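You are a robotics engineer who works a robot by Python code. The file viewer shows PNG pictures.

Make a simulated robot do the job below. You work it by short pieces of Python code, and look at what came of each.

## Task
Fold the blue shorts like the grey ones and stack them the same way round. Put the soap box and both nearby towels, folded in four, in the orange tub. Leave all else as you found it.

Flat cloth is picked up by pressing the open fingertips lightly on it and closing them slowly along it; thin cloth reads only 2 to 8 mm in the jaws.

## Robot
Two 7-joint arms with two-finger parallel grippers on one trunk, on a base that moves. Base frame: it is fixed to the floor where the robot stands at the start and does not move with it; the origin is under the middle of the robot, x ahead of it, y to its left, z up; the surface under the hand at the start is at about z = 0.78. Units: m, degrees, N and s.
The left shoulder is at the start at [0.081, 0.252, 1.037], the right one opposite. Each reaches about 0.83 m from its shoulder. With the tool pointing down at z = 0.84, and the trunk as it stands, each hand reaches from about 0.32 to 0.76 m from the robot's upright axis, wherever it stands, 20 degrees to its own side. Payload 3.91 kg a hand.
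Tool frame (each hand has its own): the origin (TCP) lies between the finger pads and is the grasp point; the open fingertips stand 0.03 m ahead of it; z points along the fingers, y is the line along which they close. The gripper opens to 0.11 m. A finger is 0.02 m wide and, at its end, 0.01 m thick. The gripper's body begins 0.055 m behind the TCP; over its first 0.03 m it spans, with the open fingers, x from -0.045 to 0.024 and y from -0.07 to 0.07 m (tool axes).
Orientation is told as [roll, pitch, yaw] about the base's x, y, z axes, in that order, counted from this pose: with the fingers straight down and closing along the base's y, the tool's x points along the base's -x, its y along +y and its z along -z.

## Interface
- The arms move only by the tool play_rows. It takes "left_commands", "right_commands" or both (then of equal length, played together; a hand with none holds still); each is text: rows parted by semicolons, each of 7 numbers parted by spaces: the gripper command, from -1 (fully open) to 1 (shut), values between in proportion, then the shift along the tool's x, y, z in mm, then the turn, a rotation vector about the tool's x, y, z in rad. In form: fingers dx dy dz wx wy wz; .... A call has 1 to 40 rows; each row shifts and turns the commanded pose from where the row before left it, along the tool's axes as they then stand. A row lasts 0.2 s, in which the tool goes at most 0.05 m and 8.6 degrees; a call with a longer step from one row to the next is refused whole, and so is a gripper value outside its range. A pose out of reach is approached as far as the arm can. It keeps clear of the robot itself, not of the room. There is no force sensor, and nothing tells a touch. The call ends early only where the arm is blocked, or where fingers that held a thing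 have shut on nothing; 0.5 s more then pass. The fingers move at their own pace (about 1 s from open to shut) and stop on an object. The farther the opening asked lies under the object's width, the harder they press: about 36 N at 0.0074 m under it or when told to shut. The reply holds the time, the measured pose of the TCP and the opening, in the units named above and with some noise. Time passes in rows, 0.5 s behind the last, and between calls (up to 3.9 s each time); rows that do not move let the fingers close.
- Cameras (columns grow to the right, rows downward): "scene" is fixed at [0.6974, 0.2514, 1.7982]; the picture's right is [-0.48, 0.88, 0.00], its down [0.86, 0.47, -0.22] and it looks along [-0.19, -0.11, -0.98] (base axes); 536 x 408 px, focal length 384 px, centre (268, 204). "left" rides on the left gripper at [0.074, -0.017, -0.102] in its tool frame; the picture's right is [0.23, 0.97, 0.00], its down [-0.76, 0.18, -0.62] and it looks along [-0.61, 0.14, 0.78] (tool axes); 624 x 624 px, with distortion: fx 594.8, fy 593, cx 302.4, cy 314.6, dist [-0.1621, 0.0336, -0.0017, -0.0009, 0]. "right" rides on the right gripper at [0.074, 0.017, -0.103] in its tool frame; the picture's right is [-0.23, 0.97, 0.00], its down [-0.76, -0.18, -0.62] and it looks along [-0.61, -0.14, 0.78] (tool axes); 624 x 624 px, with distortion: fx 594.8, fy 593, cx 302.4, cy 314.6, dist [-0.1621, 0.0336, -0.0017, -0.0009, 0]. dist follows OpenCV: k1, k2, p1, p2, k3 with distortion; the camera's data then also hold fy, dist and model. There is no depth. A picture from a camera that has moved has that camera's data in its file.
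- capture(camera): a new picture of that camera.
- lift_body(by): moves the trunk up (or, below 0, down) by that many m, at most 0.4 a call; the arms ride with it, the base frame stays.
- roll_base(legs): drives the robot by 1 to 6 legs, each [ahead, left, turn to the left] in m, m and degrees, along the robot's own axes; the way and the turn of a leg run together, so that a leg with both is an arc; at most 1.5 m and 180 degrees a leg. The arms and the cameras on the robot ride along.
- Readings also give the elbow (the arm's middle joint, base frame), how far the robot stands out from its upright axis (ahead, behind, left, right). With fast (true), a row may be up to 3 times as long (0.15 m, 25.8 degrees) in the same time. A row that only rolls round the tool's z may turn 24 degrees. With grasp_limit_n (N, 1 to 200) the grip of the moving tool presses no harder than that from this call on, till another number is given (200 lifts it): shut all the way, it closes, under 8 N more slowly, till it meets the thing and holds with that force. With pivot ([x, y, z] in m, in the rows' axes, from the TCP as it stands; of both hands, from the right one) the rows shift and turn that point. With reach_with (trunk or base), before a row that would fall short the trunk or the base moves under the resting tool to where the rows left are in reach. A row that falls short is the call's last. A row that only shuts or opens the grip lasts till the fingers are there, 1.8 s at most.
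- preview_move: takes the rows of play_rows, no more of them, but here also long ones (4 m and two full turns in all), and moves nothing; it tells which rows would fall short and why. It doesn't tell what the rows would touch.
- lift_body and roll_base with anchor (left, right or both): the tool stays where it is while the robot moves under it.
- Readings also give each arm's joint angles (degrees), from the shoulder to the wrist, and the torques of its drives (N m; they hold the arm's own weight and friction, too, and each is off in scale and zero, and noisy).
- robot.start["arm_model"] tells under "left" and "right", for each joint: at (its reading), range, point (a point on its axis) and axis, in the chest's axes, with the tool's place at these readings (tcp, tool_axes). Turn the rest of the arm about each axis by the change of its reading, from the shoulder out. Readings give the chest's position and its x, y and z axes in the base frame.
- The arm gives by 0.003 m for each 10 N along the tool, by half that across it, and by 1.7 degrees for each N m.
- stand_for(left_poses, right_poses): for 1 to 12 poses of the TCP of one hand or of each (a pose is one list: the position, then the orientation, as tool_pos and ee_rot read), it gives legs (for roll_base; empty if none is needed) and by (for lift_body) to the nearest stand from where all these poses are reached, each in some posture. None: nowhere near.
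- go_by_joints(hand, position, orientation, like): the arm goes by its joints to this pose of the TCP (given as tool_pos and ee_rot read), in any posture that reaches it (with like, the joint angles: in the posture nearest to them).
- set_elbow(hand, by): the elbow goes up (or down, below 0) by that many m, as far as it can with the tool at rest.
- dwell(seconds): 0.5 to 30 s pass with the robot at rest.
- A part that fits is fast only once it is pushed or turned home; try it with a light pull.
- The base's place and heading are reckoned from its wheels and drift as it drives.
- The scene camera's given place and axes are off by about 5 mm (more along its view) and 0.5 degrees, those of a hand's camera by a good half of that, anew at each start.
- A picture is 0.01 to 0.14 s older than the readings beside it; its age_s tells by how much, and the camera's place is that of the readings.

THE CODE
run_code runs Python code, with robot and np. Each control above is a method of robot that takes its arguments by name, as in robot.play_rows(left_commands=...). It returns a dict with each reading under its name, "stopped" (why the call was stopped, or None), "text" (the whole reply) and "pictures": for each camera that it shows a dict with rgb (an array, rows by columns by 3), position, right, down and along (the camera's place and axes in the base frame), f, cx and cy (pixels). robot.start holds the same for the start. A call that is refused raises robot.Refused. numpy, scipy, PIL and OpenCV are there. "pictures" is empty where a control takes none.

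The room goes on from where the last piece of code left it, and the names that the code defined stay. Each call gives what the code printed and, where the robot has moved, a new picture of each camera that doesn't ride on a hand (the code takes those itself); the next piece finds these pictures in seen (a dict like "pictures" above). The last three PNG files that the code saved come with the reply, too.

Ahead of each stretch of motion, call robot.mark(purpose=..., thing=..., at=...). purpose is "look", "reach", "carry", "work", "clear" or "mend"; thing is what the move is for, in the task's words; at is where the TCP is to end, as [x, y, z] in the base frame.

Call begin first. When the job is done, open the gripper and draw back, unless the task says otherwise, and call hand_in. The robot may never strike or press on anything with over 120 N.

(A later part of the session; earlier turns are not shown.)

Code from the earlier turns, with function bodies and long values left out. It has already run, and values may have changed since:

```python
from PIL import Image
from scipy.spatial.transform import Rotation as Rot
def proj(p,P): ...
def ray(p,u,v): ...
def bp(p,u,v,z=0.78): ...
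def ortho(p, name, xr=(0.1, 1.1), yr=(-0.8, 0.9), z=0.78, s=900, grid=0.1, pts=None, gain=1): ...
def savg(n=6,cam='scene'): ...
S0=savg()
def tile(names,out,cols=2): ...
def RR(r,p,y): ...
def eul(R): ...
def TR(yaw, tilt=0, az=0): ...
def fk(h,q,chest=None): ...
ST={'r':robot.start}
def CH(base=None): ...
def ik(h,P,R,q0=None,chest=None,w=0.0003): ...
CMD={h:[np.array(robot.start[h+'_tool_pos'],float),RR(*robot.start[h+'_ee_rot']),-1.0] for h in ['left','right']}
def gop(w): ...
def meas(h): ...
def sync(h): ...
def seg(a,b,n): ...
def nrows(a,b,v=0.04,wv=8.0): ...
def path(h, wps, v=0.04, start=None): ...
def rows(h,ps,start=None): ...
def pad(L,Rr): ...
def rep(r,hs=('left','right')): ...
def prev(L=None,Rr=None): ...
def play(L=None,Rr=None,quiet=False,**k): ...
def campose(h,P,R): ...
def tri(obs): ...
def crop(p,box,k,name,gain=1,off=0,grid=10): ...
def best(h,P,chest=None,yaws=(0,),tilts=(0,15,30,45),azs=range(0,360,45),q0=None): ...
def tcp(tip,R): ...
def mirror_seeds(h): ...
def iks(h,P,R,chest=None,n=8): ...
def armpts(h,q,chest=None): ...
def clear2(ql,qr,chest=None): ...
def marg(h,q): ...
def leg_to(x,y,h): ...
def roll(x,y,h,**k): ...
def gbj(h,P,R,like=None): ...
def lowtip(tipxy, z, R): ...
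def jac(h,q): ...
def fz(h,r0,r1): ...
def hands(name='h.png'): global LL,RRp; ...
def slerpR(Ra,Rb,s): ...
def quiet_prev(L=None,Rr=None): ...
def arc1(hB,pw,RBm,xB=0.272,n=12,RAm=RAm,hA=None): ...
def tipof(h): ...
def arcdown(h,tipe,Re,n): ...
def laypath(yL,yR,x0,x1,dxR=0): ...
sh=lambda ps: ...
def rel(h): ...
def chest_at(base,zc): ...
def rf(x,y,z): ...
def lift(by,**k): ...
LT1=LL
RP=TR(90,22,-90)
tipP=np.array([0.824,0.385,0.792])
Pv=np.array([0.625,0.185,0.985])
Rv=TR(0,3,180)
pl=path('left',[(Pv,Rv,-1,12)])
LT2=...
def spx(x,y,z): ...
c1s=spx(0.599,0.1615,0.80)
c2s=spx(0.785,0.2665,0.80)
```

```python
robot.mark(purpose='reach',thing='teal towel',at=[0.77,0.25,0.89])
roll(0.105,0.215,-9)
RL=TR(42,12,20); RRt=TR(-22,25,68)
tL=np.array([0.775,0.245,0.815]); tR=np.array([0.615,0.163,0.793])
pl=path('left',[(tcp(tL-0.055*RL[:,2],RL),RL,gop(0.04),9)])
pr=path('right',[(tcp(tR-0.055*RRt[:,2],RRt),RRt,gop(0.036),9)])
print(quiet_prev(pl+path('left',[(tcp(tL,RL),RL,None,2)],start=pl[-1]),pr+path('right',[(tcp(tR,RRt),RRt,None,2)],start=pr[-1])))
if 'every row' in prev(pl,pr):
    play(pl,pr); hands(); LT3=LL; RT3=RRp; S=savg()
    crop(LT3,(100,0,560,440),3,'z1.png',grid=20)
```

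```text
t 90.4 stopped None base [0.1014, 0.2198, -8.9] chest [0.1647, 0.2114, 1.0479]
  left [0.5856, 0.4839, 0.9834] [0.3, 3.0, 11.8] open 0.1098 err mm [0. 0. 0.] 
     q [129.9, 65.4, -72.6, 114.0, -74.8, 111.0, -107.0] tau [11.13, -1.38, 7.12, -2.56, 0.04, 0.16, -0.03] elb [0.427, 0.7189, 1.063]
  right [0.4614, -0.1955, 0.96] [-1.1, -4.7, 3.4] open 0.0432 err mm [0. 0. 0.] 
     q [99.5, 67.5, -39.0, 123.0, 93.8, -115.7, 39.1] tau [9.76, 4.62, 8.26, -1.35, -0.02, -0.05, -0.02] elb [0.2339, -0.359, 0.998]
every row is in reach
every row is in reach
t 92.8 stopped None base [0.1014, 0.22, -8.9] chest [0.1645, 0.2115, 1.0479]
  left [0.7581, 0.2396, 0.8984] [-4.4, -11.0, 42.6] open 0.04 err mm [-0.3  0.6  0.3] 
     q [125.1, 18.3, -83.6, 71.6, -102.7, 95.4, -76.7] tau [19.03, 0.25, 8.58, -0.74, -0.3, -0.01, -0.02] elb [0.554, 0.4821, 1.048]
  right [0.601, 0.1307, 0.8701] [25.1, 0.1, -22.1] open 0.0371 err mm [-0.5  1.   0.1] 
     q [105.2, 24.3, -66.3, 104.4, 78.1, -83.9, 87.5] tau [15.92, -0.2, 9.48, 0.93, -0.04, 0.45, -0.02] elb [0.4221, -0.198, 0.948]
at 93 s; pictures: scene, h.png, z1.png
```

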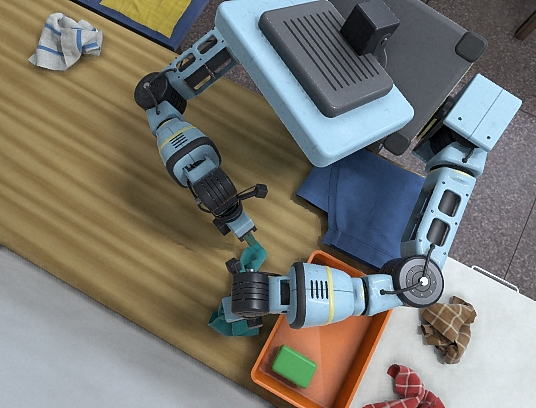

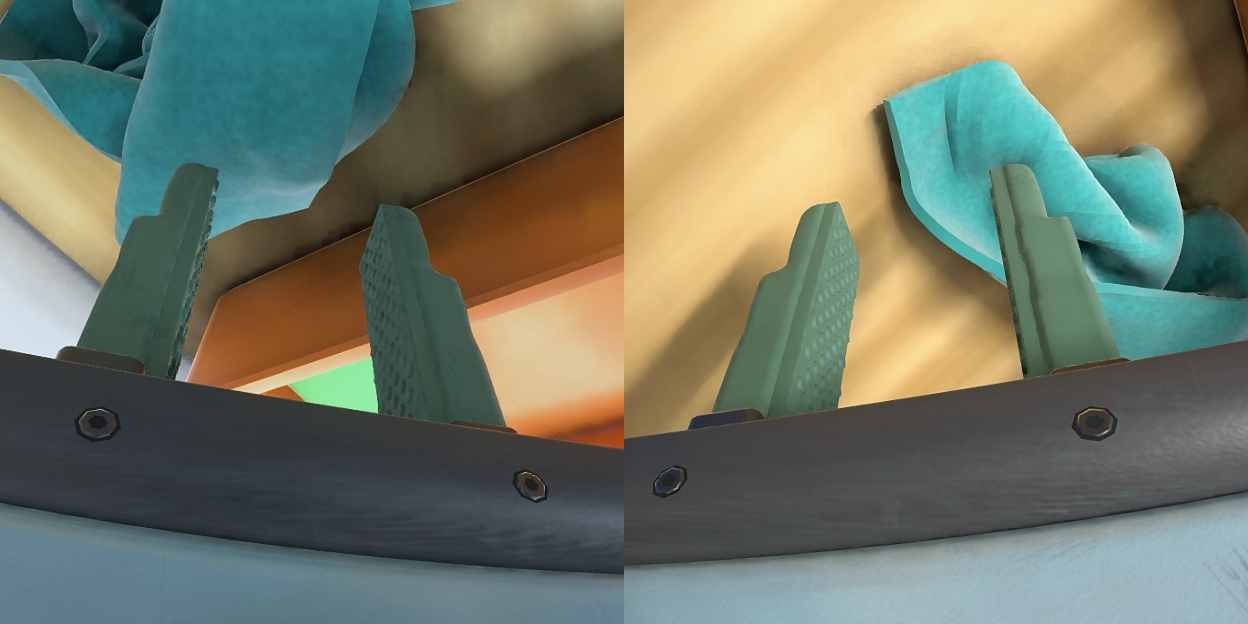

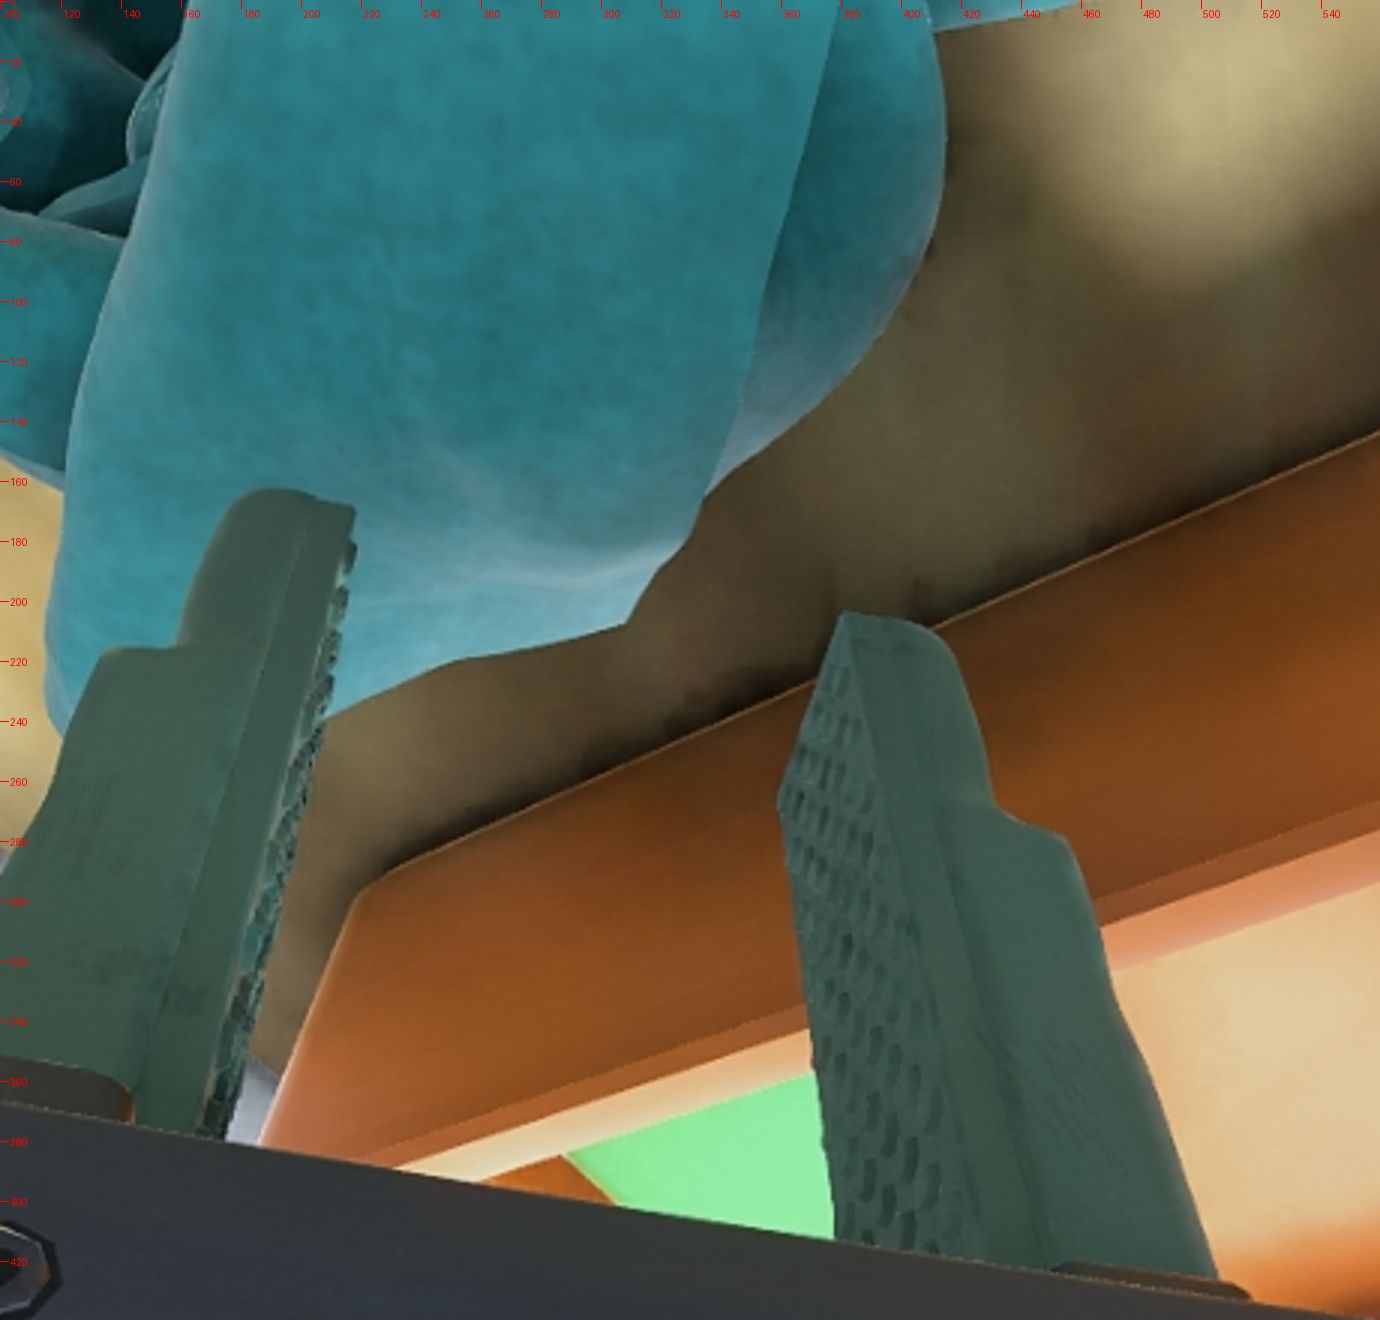

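```python
def curve3d(pa,ca,pb,cb,zs=np.arange(0.78,0.90,0.0005)):
    cb=np.array(cb,float); D=np.concatenate([np.linspace(cb[i],cb[i+1],30) for i in range(len(cb)-1)])
    out=[]
    for u,v in ca:
        X=np.array([bp(pa,u,v,z) for z in zs]); uv=proj(pb,X)
        d=np.linalg.norm(uv[:,None]-D[None],axis=2).min(1); i=d.argmin(); out.append((X[i].round(4),round(float(d[i]),1)))
    return out
crop(S0,(225,280,275,345),16,'z1.png',gain=2.5,off=40,grid=5)
e2=[(364,377),(355,367),(343,361),(320,338),(300,314),(280,278),(260,246),(240,212),(222,188),(209,178)]
e3=[(308,207),(317,191),(328,180),(334,165),(345,135),(354,100),(364,60),(378,0)]
for o in curve3d(LT3,e3,LT2,e2): print(o)
print('tub edge LT3',bp(LT3,300,257,0.781).round(4),bp(LT3,500,167,0.781).round(4),'LT2',bp(LT2,460,245,0.781).round(4),bp(LT2,520,92,0.781).round(4))
print('c1',tri([(RT3,886-624,100),(LT2,249,13)]),tri([(RT3,886-624,100),(S0,*c1s)]))
```

```text
(array([0.7864, 0.2678, 0.82  ]), 7.0)
(array([0.7775, 0.2612, 0.8245]), 0.2)
(array([0.7687, 0.2555, 0.8315]), 0.2)
(array([0.7623, 0.2497, 0.8355]), 0.2)
(array([0.7504, 0.2382, 0.845 ]), 0.5)
(array([0.7421, 0.2296, 0.8475]), 0.3)
(array([0.7338, 0.2211, 0.8495]), 0.5)
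(array([0.7237, 0.2105, 0.85  ]), 0.3)
tub edge LT3 [0.8276 0.3129 0.781 ] [0.7287 0.3117 0.781 ] LT2 [0.7014 0.3048 0.781 ] [0.6067 0.3032 0.781 ]
c1 (array([0.6   , 0.1606, 0.7839]), [0.0026, 0.0026]) (array([0.5974, 0.1612, 0.7873]), [0.0009, 0.0009])
at 93 s; pictures: z1.png
```

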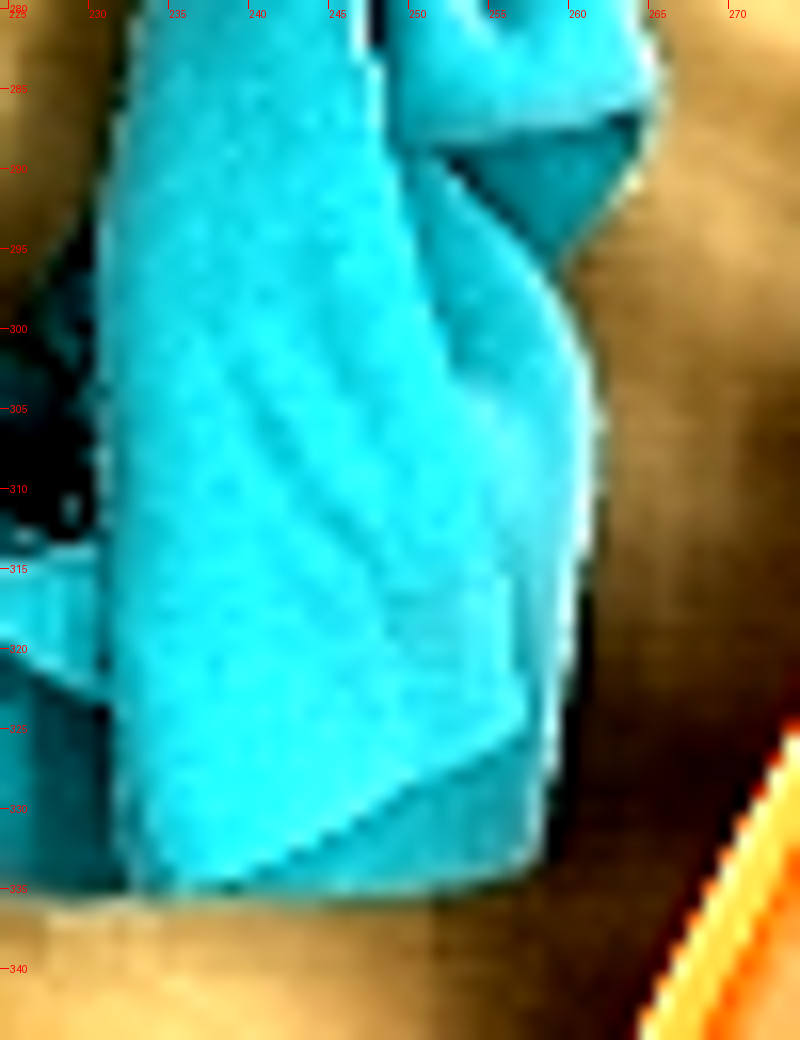

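```python
def shifted(p,d): q=dict(p); q['position']=p['position']+np.array(d); return q
print('soap/tub far corner check', bp(LT3,219,297,0.781).round(4))
for dx in (-0.004,0,0.004):
    print(dx,'c2',tri([(LT3,308,207),(shifted(LT2,[dx,0.0075,0]),364,377)]),tri([(LT3,308,207),(shifted(S0,[dx,0.006,0]),257.2,324)]))
Ssh=shifted(S0,[0,0.006,0])
print('edge12')
for o in curve3d(LT3,e3,shifted(LT2,[0,0.0075,0]),e2): print(o)
print('edge23')
for o in curve3d(LT3,[(308,207),(280,215),(250,220),(228,230),(208,239)],Ssh,[(257.2,324),(252,326.5),(246,330),(241,332.8),(237,335)]): print(o)
print('lower outline')
for o in curve3d(LT3,[(338,160),(370,135),(398,105),(412,70),(415,40)],Ssh,[(258,333),(259.5,322),(261,312),(261.7,305),(260,299),(256,294)]): print(o)
ortho(RT3,'o2.png',xr=(0.57,0.70),yr=(0.11,0.24),z=0.79,s=6000,grid=0.01)
eR=[(262,100),(268,140),(276,180),(282,198),(300,222),(335,250),(380,280)]
print('edge at c1')
for o in curve3d(RT3,eR,Ssh,[spx(x,y,0.80) for x,y in [(0.599,0.1615),(0.62,0.152),(0.64,0.144),(0.655,0.147),(0.667,0.153)]]): print(o)
```

```text
soap/tub far corner check [0.881  0.3152 0.781 ]
-0.004 c2 (array([0.7979, 0.2801, 0.7976]), [0.0007, 0.0007]) (array([0.7793, 0.2685, 0.8246]), [0.0057, 0.0057])
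0 c2 (array([0.7946, 0.2766, 0.8052]), [0.0002, 0.0002]) (array([0.7824, 0.2695, 0.8212]), [0.0041, 0.0041])
0.004 c2 (array([0.7912, 0.2731, 0.8128]), [0.0011, 0.0011]) (array([0.7855, 0.2706, 0.8179]), [0.0026, 0.0026])
edge12
(array([0.7945, 0.2765, 0.805 ]), 0.2)
(array([0.784 , 0.2684, 0.8115]), 0.2)
(array([0.7731, 0.2607, 0.822 ]), 0.0)
(array([0.7649, 0.2528, 0.8295]), 0.1)
(array([0.7543, 0.2432, 0.8345]), 0.1)
(array([0.7453, 0.2339, 0.8375]), 0.2)
(array([0.7369, 0.2253, 0.838 ]), 0.4)
(array([0.7266, 0.2148, 0.835 ]), 0.5)
edge23
(array([0.7859, 0.2672, 0.821 ]), 0.1)
(array([0.793 , 0.2617, 0.827 ]), 0.0)
(array([0.8011, 0.2563, 0.8305]), 0.1)
(array([0.8064, 0.2526, 0.8365]), 0.1)
(array([0.8112, 0.2495, 0.8415]), 0.1)
lower outline
(array([0.7836, 0.2774, 0.78  ]), 0.4)
(array([0.7649, 0.2715, 0.785 ]), 0.1)
(array([0.7497, 0.2661, 0.7845]), 0.0)
(array([0.7398, 0.2585, 0.78  ]), 1.1)
(array([0.7335, 0.2492, 0.78  ]), 2.3)
edge at c1
(array([0.5999, 0.1632, 0.78  ]), 0.4)
(array([0.6122, 0.1563, 0.78  ]), 0.9)
(array([0.6258, 0.1495, 0.78  ]), 1.2)
(array([0.633, 0.147, 0.78 ]), 1.1)
(array([0.646 , 0.1463, 0.78  ]), 1.1)
(array([0.6557, 0.1483, 0.795 ]), 1.6)
(array([0.6569, 0.151 , 0.8225]), 1.8)
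at 93 s; pictures: o2.png
```

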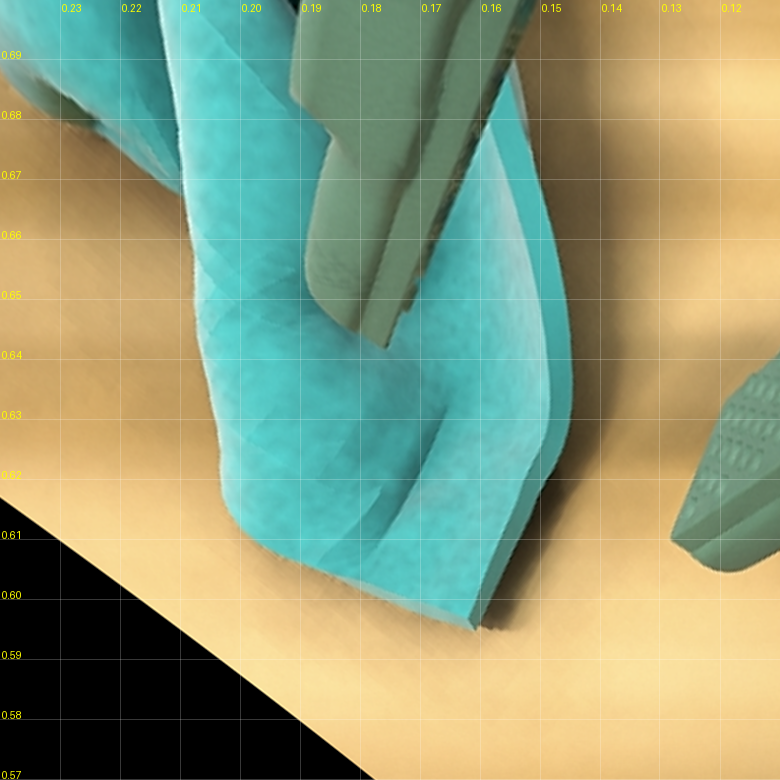

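```python
RRt=TR(-22,10,68); tR=np.array([0.616,0.1625,0.7845])
pr=path('right',[(tcp(tR+[-0.002,-0.005,0.02],RRt),RRt,gop(0.03),4),(tcp(tR,RRt),RRt,None,2)])
RLw=TR(70,15,-70)
pl=path('left',[(np.array([0.66,0.40,0.99]),RLw,gop(0.04),6)])
if 'every row' in prev(pl,pr):
    robot.mark(purpose='reach',thing='teal towel',at=tcp(tR,RRt).tolist())
    play(pl,pr); hands('h0.png')
    play(None,path('right',[(tcp(tR+[0.001,0.003,-0.0025],RRt),RRt,1.0,4)]))
    hands()
```

```text
every row is in reach
t 94.6 stopped None base [0.1014, 0.22, -8.9] chest [0.1644, 0.2113, 1.0509]
  left [0.6596, 0.4002, 0.9901] [-9.6, 11.5, 69.2] open 0.04 err mm [-0.4  0.2  0.1] 
     q [124.5, 54.5, -67.8, 103.6, -80.9, 97.4, -49.7] tau [13.64, -1.16, 7.81, -1.77, -0.02, -0.07, -0.16] elb [0.473, 0.6751, 1.0552]
  right [0.6145, 0.1579, 0.8144] [10.0, 0.2, -22.0] open 0.031 err mm [0.5 0.2 0.4] 
     q [106.8, 12.9, -75.1, 90.7, 74.3, -90.9, 87.1] tau [17.04, -1.04, 9.6, 1.02, 0.08, 0.21, -0.08] elb [0.4491, -0.1361, 0.952]
t 96.0 stopped None base [0.1014, 0.22, -8.9] chest [0.1641, 0.2115, 1.0509]
  right [0.6152, 0.161, 0.8128] [10.0, 0.2, -22.0] open 0.0026 err mm [0.2 0.3 1.3] 
     q [106.7, 12.4, -75.2, 90.2, 74.0, -90.7, 87.2] tau [15.56, -1.22, 8.87, 1.22, 0.09, 0.23, -0.04] elb [0.449, -0.133, 0.9511]
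at 96 s; pictures: scene, h0.png, h.png
```

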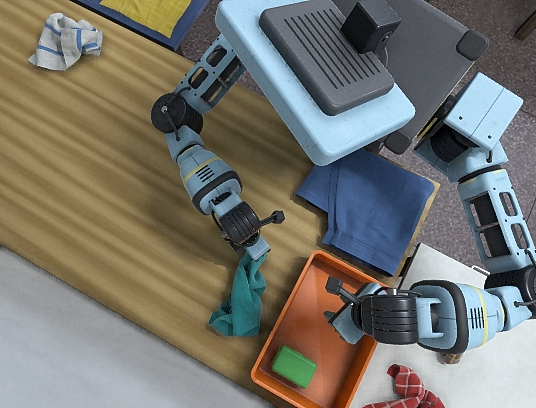

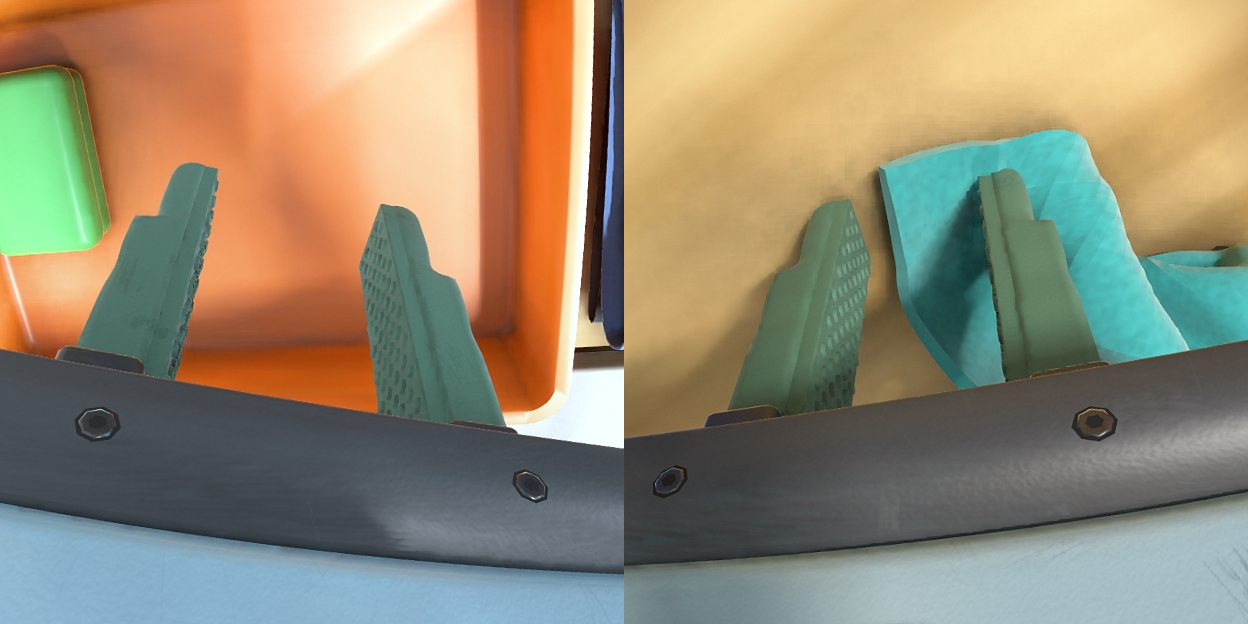

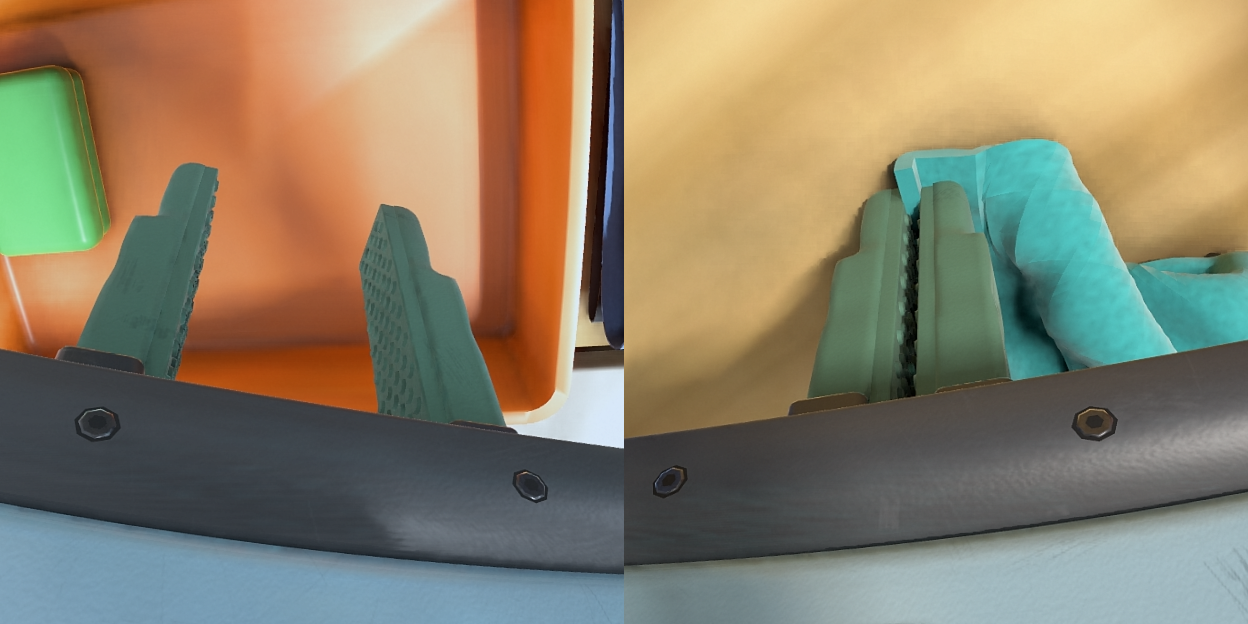

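```python
Rh=TR(60,10,30)
pr=path('right',[(tcp([0.625,0.15,0.88],TR(0,10,60)),TR(0,10,60),None,3),(tcp([0.63,0.05,0.99],Rh),Rh,None,8)])
if 'every row' in prev(None,pr):
    robot.mark(purpose='carry',thing='teal towel',at=[0.55,-0.12,1.22])
    play(None,pr,quiet=True)
    lift(0.2)
    roll(0.02,-0.02,0)
    hands(); S=savg(); Image.fromarray(S['rgb']).resize((1072,816),Image.LANCZOS).save('s.png')
```

```text
every row is in reach
t 101.7 stopped None base [0.1015, 0.22, -8.9] chest [0.1001, 0.2217, 1.249]
  left [0.6608, 0.3995, 1.1878] [-9.7, 11.5, 69.1] open 0.04 err mm [0. 0. 0.] 
     q [96.3, 44.7, -60.1, 88.1, -89.7, 102.0, -57.8] tau [15.66, 0.99, 7.84, -0.1, 0.08, -0.05, -0.09] elb [0.4439, 0.64, 1.238]
  right [0.6272, 0.0474, 1.2175] [-4.7, -8.7, 60.3] open 0.0026 err mm [0. 0. 0.] 
     q [100.1, 15.2, -57.7, 74.2, 76.3, -110.7, -14.5] tau [19.1, 0.07, 8.43, 0.91, 0.09, -0.01, -0.08] elb [0.393, -0.1439, 1.255]
t 104.7 stopped None base [0.0164, -0.0186, -0.4] chest [0.0145, -0.0178, 1.2491]
  left [0.5413, 0.2443, 1.1894] [-9.8, 11.5, 77.9] open 0.04 err mm [0. 0. 0.] 
     q [96.4, 44.7, -60.1, 88.1, -89.7, 102.0, -57.8] tau [16.05, 0.44, 8.02, -0.53, 0.12, -0.15, -0.12] elb [0.291, 0.448, 1.2389]
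  right [0.562, -0.1093, 1.2195] [-4.9, -8.7, 69.1] open 0.0026 err mm [0. 0. 0.] 
     q [100.2, 15.3, -57.7, 74.3, 76.4, -110.8, -14.4] tau [19.58, -0.61, 8.33, 0.49, 0.0, 0.05, -0.12] elb [0.361, -0.335, 1.2559]
at 106 s; pictures: scene, h.png, s.png
```

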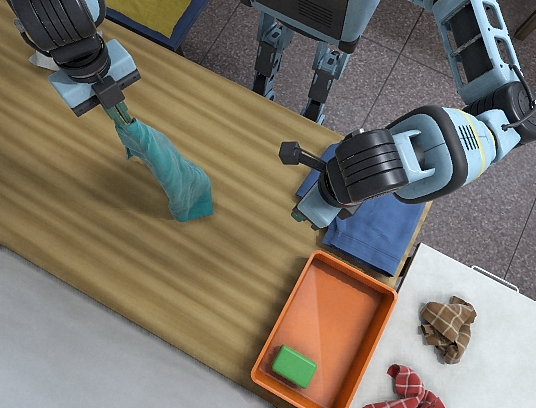

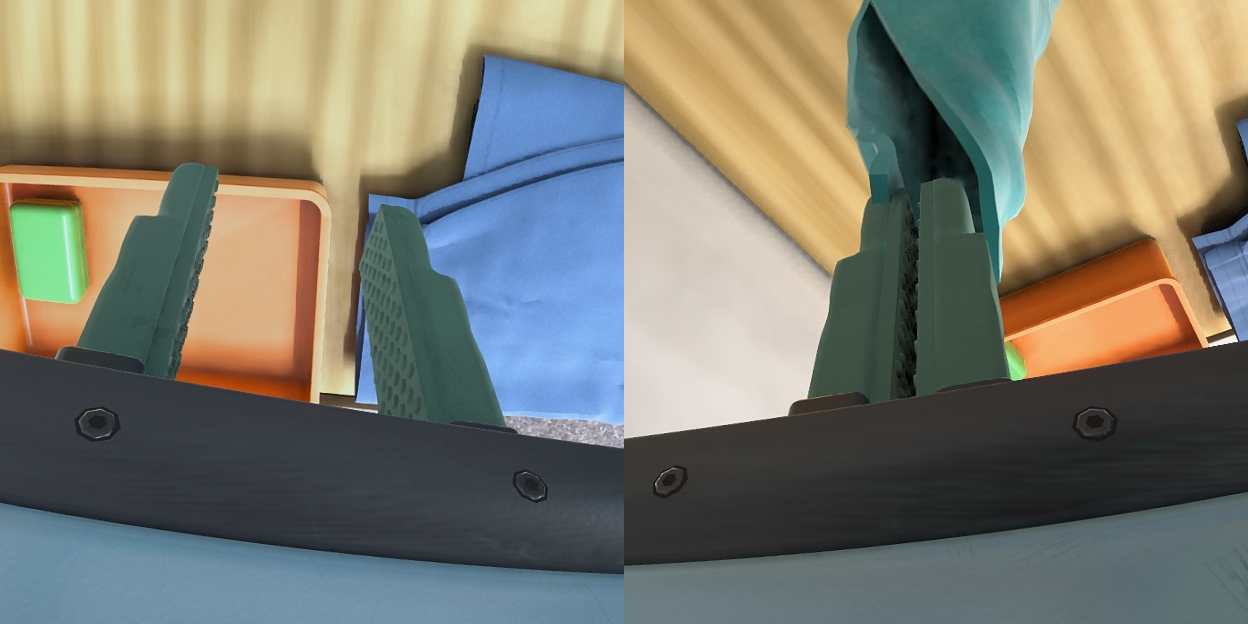

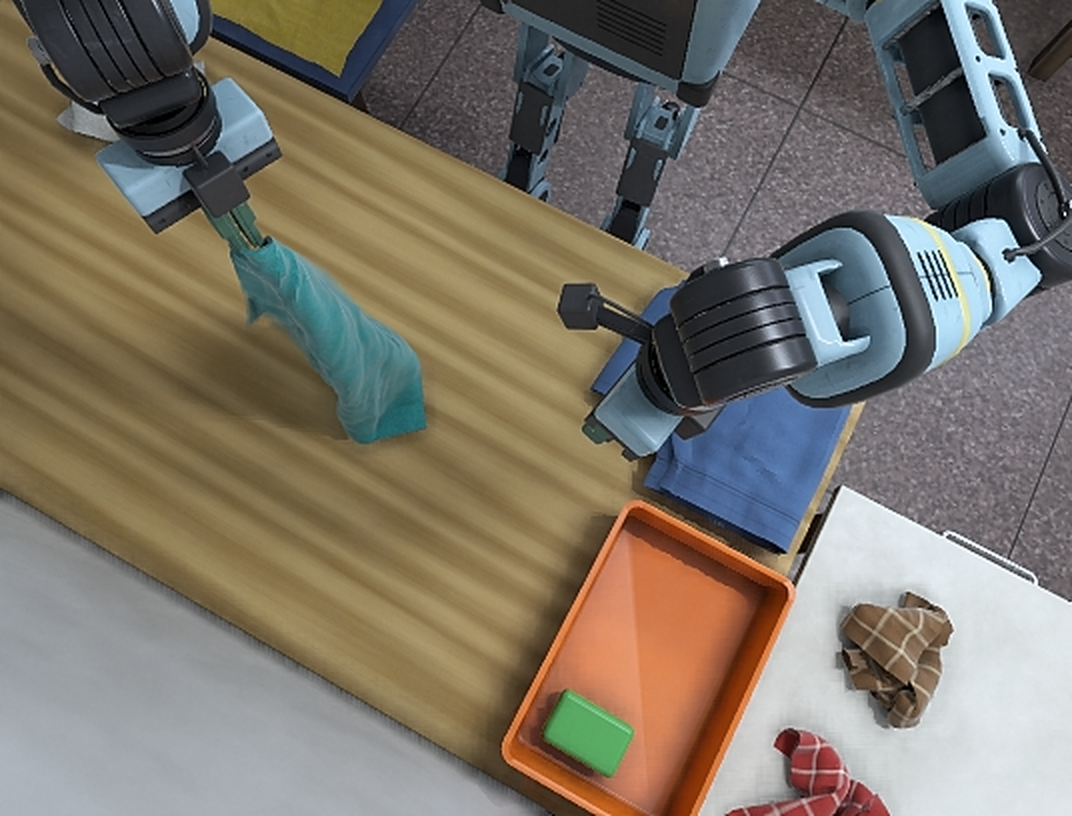

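```python
for z in (0.95,1.0,1.05,1.1): print(z,bp(S,125,160,z).round(3))
Rh=TR(-85,20,15)
pr=path('right',[(tcp([0.565,-0.11,1.265],TR(20,17,20)),TR(20,17,20),None,7),(tcp([0.565,-0.11,1.27],Rh),Rh,None,13)])
RLv=TR(90,80,-90)
pl=path('left',[(np.array([0.56,0.12,1.08]),RLv,gop(0.05),14)])
if 'every row' in prev(pl,pr):
    robot.mark(purpose='reach',thing='teal towel',at=[0.56,0.12,1.08])
    play(pl,pr)
    hands(); S=savg(); crop(S,(90,40,300,270),5,'z1.png',gain=1.3)
```

```text
0.95 [ 0.597 -0.182  0.95 ]
1.0 [ 0.603 -0.157  1.   ]
1.05 [ 0.609 -0.131  1.05 ]
1.1 [ 0.615 -0.106  1.1  ]
every row is in reach
t 111.9 stopped None base [0.0163, -0.019, -0.4] chest [0.0144, -0.0188, 1.2492]
  left [0.56, 0.1194, 1.0798] [0.1, 80.2, 90.1] open 0.049 err mm [ 0.  -0.6 -0.2] 
     q [60.2, 33.4, -39.7, 74.2, -53.8, 70.8, -74.8] tau [16.08, 3.88, 6.7, 3.32, 0.88, -0.13, -0.06] elb [0.2681, 0.3991, 1.0731]
  right [0.5545, -0.1136, 1.2991] [19.6, 3.3, -84.3] open 0.0026 err mm [-0.6 -0.9  0.9] 
     q [115.2, 19.9, -69.3, 78.6, 84.0, -103.1, 142.8] tau [18.31, 0.46, 8.89, -1.35, -0.27, 0.14, 0.06] elb [0.3431, -0.3593, 1.3332]
at 113 s; pictures: scene, h.png, z1.png
```

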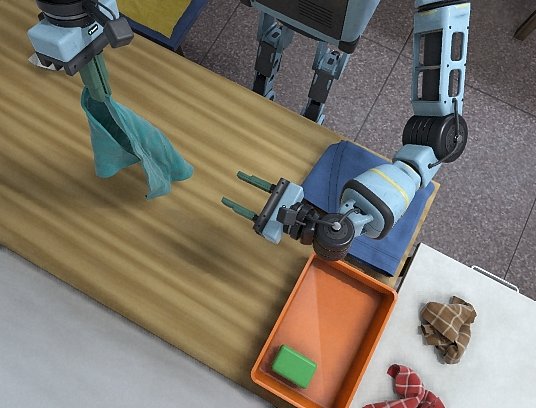

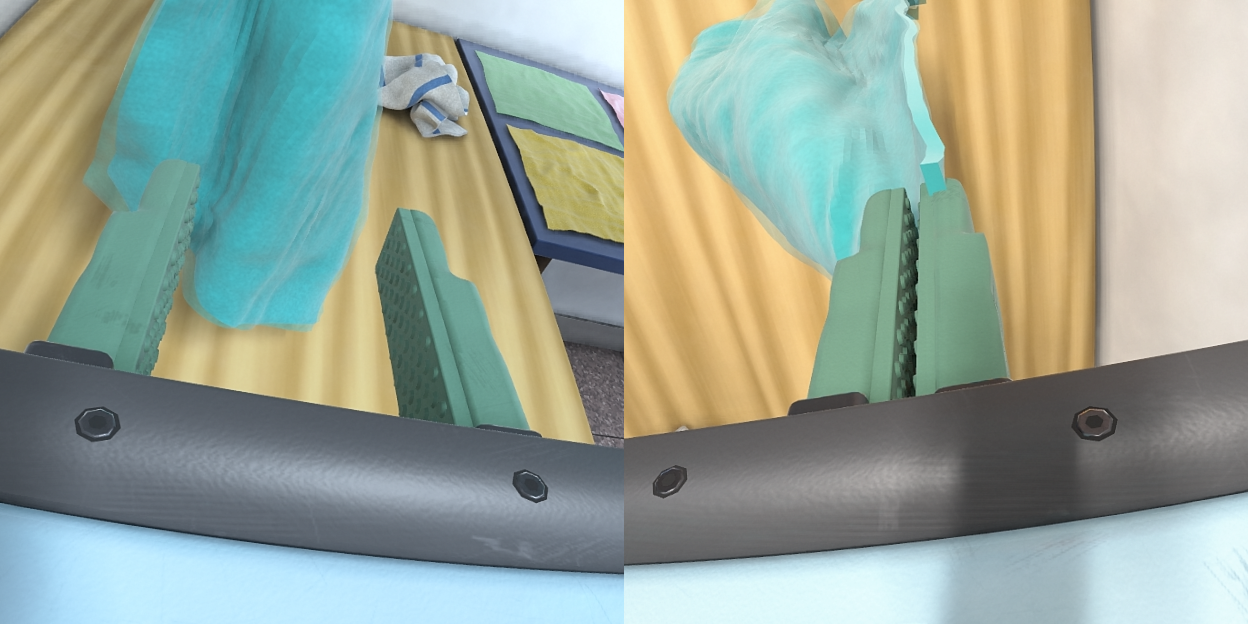

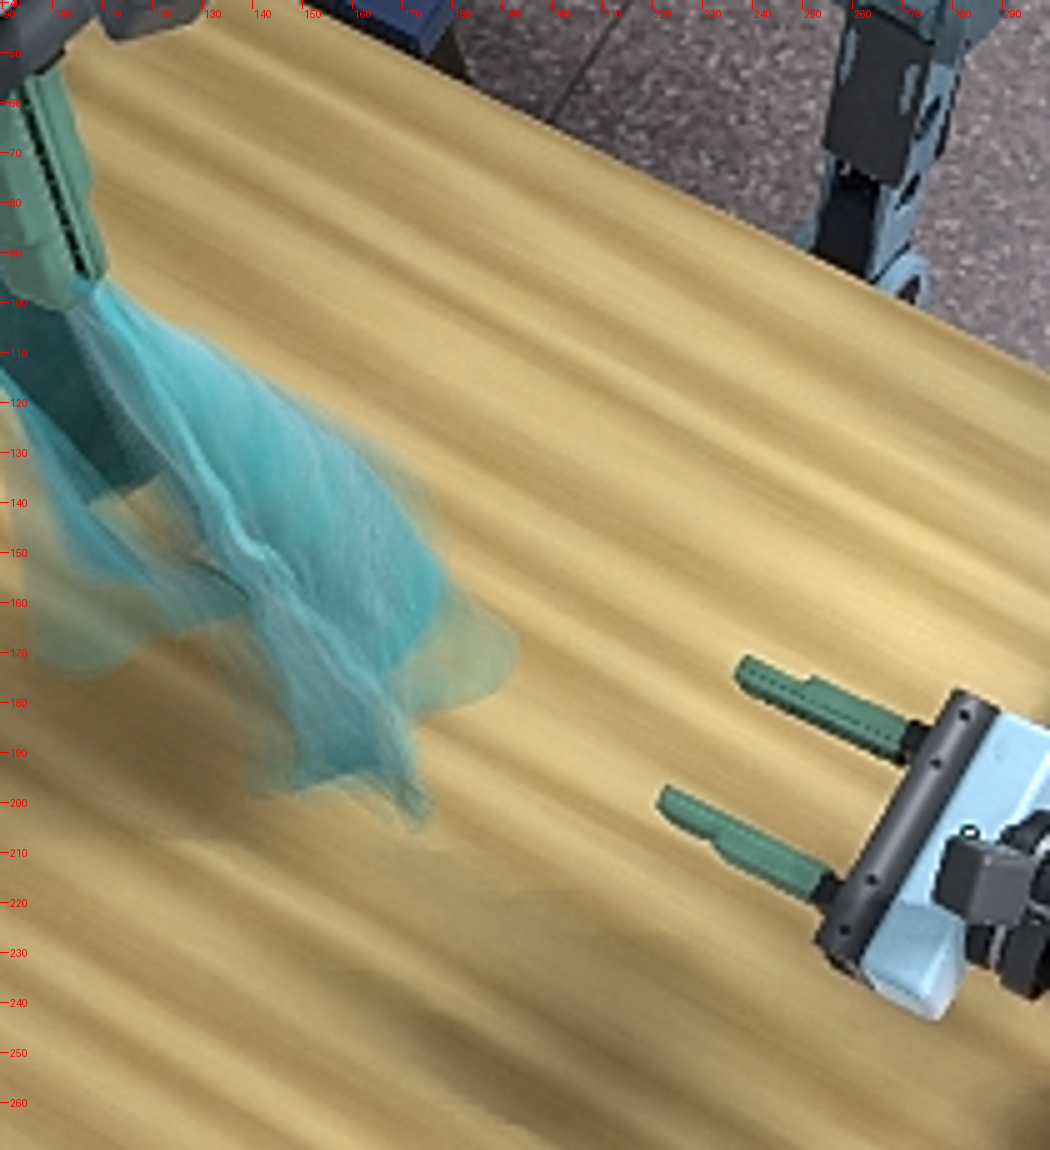

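```python
r=robot.dwell(seconds=3); ST['r']=r
def snap():
    global LL,RRp,S
    LL=savg(1,'left'); RRp=savg(1,'right'); S=savg(1)
    Image.fromarray(np.hstack([LL['rgb'],RRp['rgb']])).save('h.png')
snap(); crop(S,(60,60,270,260),5,'z1.png',gain=1.3)
a=savg(1); print(np.abs(a['rgb'].astype(int)-S['rgb'])[60:220,70:200].mean(), (np.abs(a['rgb'].astype(int)-S['rgb']).max(2)>40).sum())
```

```text
1.7239102564102564 0
at 120 s; pictures: scene, h.png, z1.png
```

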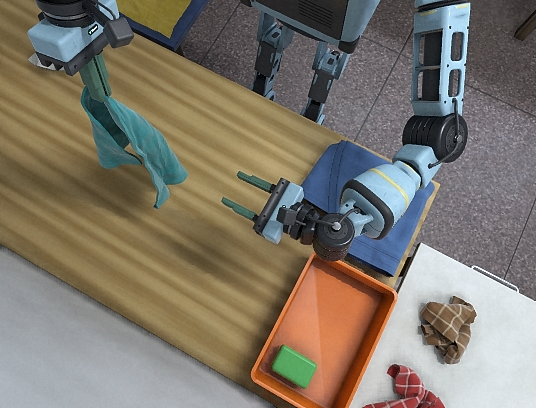

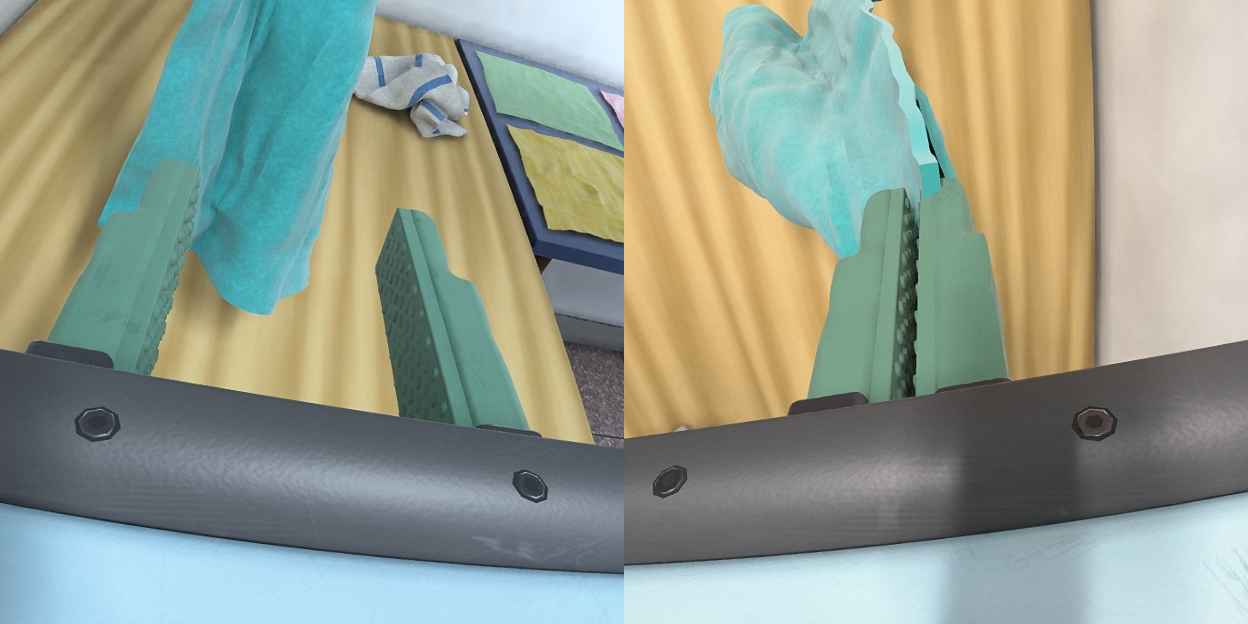

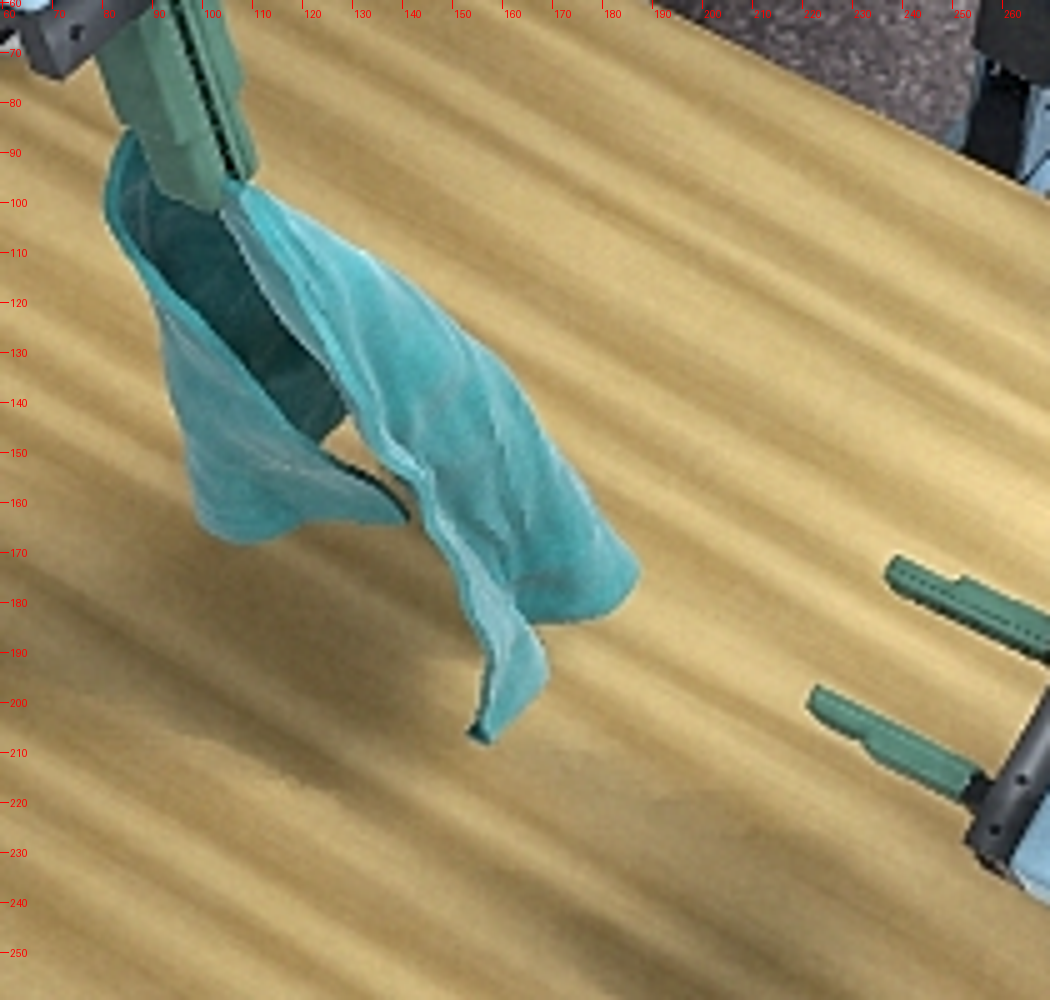

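```python
S=savg(4); LL=savg(3,'left'); LH1=LL; SH1=S
crop(LL,(60,0,400,340),3,'z1.png',grid=20); crop(S,(125,130,200,220),12,'z2.png',gain=1.3,grid=5)
print('c4',tri([(S,155.5,207),(LL,99,221)]))
print('tip R',tipof('right'), 'scene ray at that z',bp(S,105,98,tipof('right')[2]))
print('left tip',tipof('left'),'scene',bp(S,229,187,tipof('left')[2]+0.01))
```

```text
c4 (array([ 0.658 , -0.0718,  0.9148]), [0.0026, 0.0026])
tip R [ 0.565 -0.11   1.27 ] scene ray at that z [ 0.56703546 -0.09917871  1.27      ]
left tip [0.56       0.09045577 1.07479055] scene [0.56261502 0.09216    1.08479055]
at 120 s; pictures: z1.png, z2.png
```

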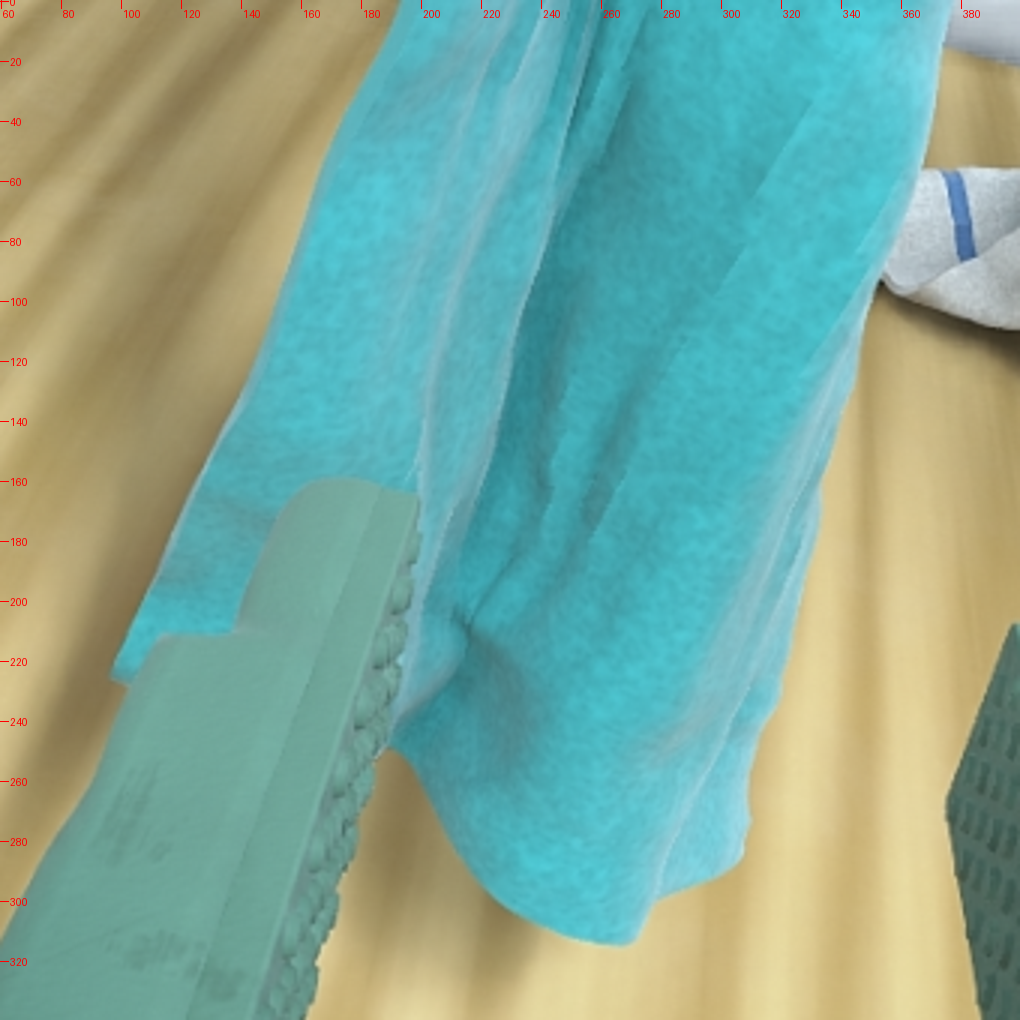

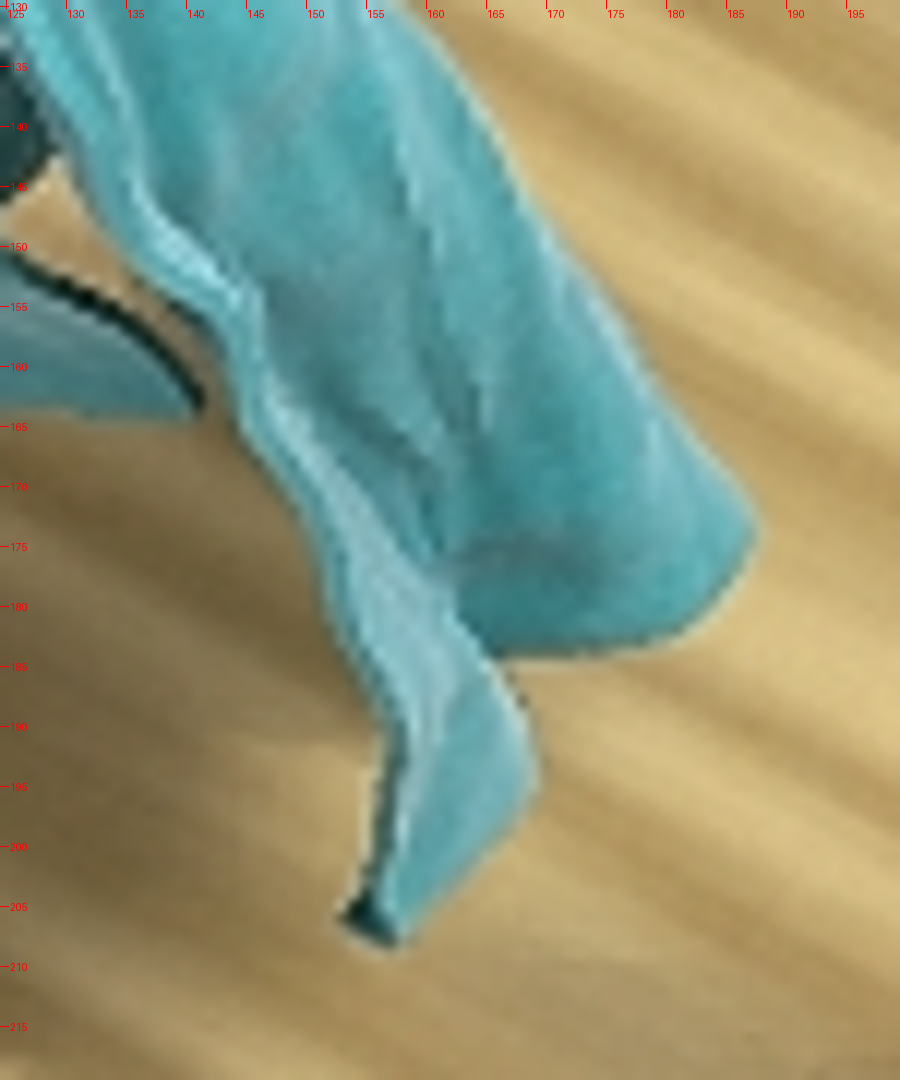

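```python
Rh0=CMD['right'][1]; t0=tipof('right'); n=18; pr=[]
for k in range(1,n+1):
    s=0.5-0.5*np.cos(np.pi*k/n); R=Rot.from_euler('z',85*s,degrees=True).as_matrix()@Rh0
    pr.append((tcp(t0+np.array([0,0,0.025])*s,R),R,1.0))
RLv=TR(90,84,-90)
pl=path('left',[(np.array([0.53,0.115,0.975]),RLv,gop(0.05),18)])
if 'every row' in prev(pl,pr):
    robot.mark(purpose='reach',thing='teal towel',at=[0.53,0.0,0.96])
    play(pl,pr); r=robot.dwell(seconds=2); ST['r']=r
    snap(); crop(S,(60,60,270,260),5,'z1.png',gain=1.3)
```

```text
every row is in reach
t 124.3 stopped None base [0.0164, -0.019, -0.4] chest [0.0143, -0.0187, 1.2492]
  left [0.5294, 0.1152, 0.975] [-1.0, 83.8, 88.9] open 0.049 err mm [-0.6  0.2  0. ] 
     q [48.4, 30.6, -38.2, 70.2, -52.3, 70.6, -89.2] tau [14.87, 3.43, 5.64, 3.88, 0.85, 0.28, -0.16] elb [0.2331, 0.3861, 1.0238]
  right [0.5664, -0.1207, 1.3238] [19.7, 3.6, 0.5] open 0.0026 err mm [-0.4 -0.6  0.6] 
     q [117.1, 12.9, -65.9, 48.2, 102.5, -110.6, 45.2] tau [19.83, -0.42, 7.0, 0.31, 0.28, 0.16, -0.06] elb [0.3471, -0.3199, 1.3483]
at 127 s; pictures: scene, h.png, z1.png
```

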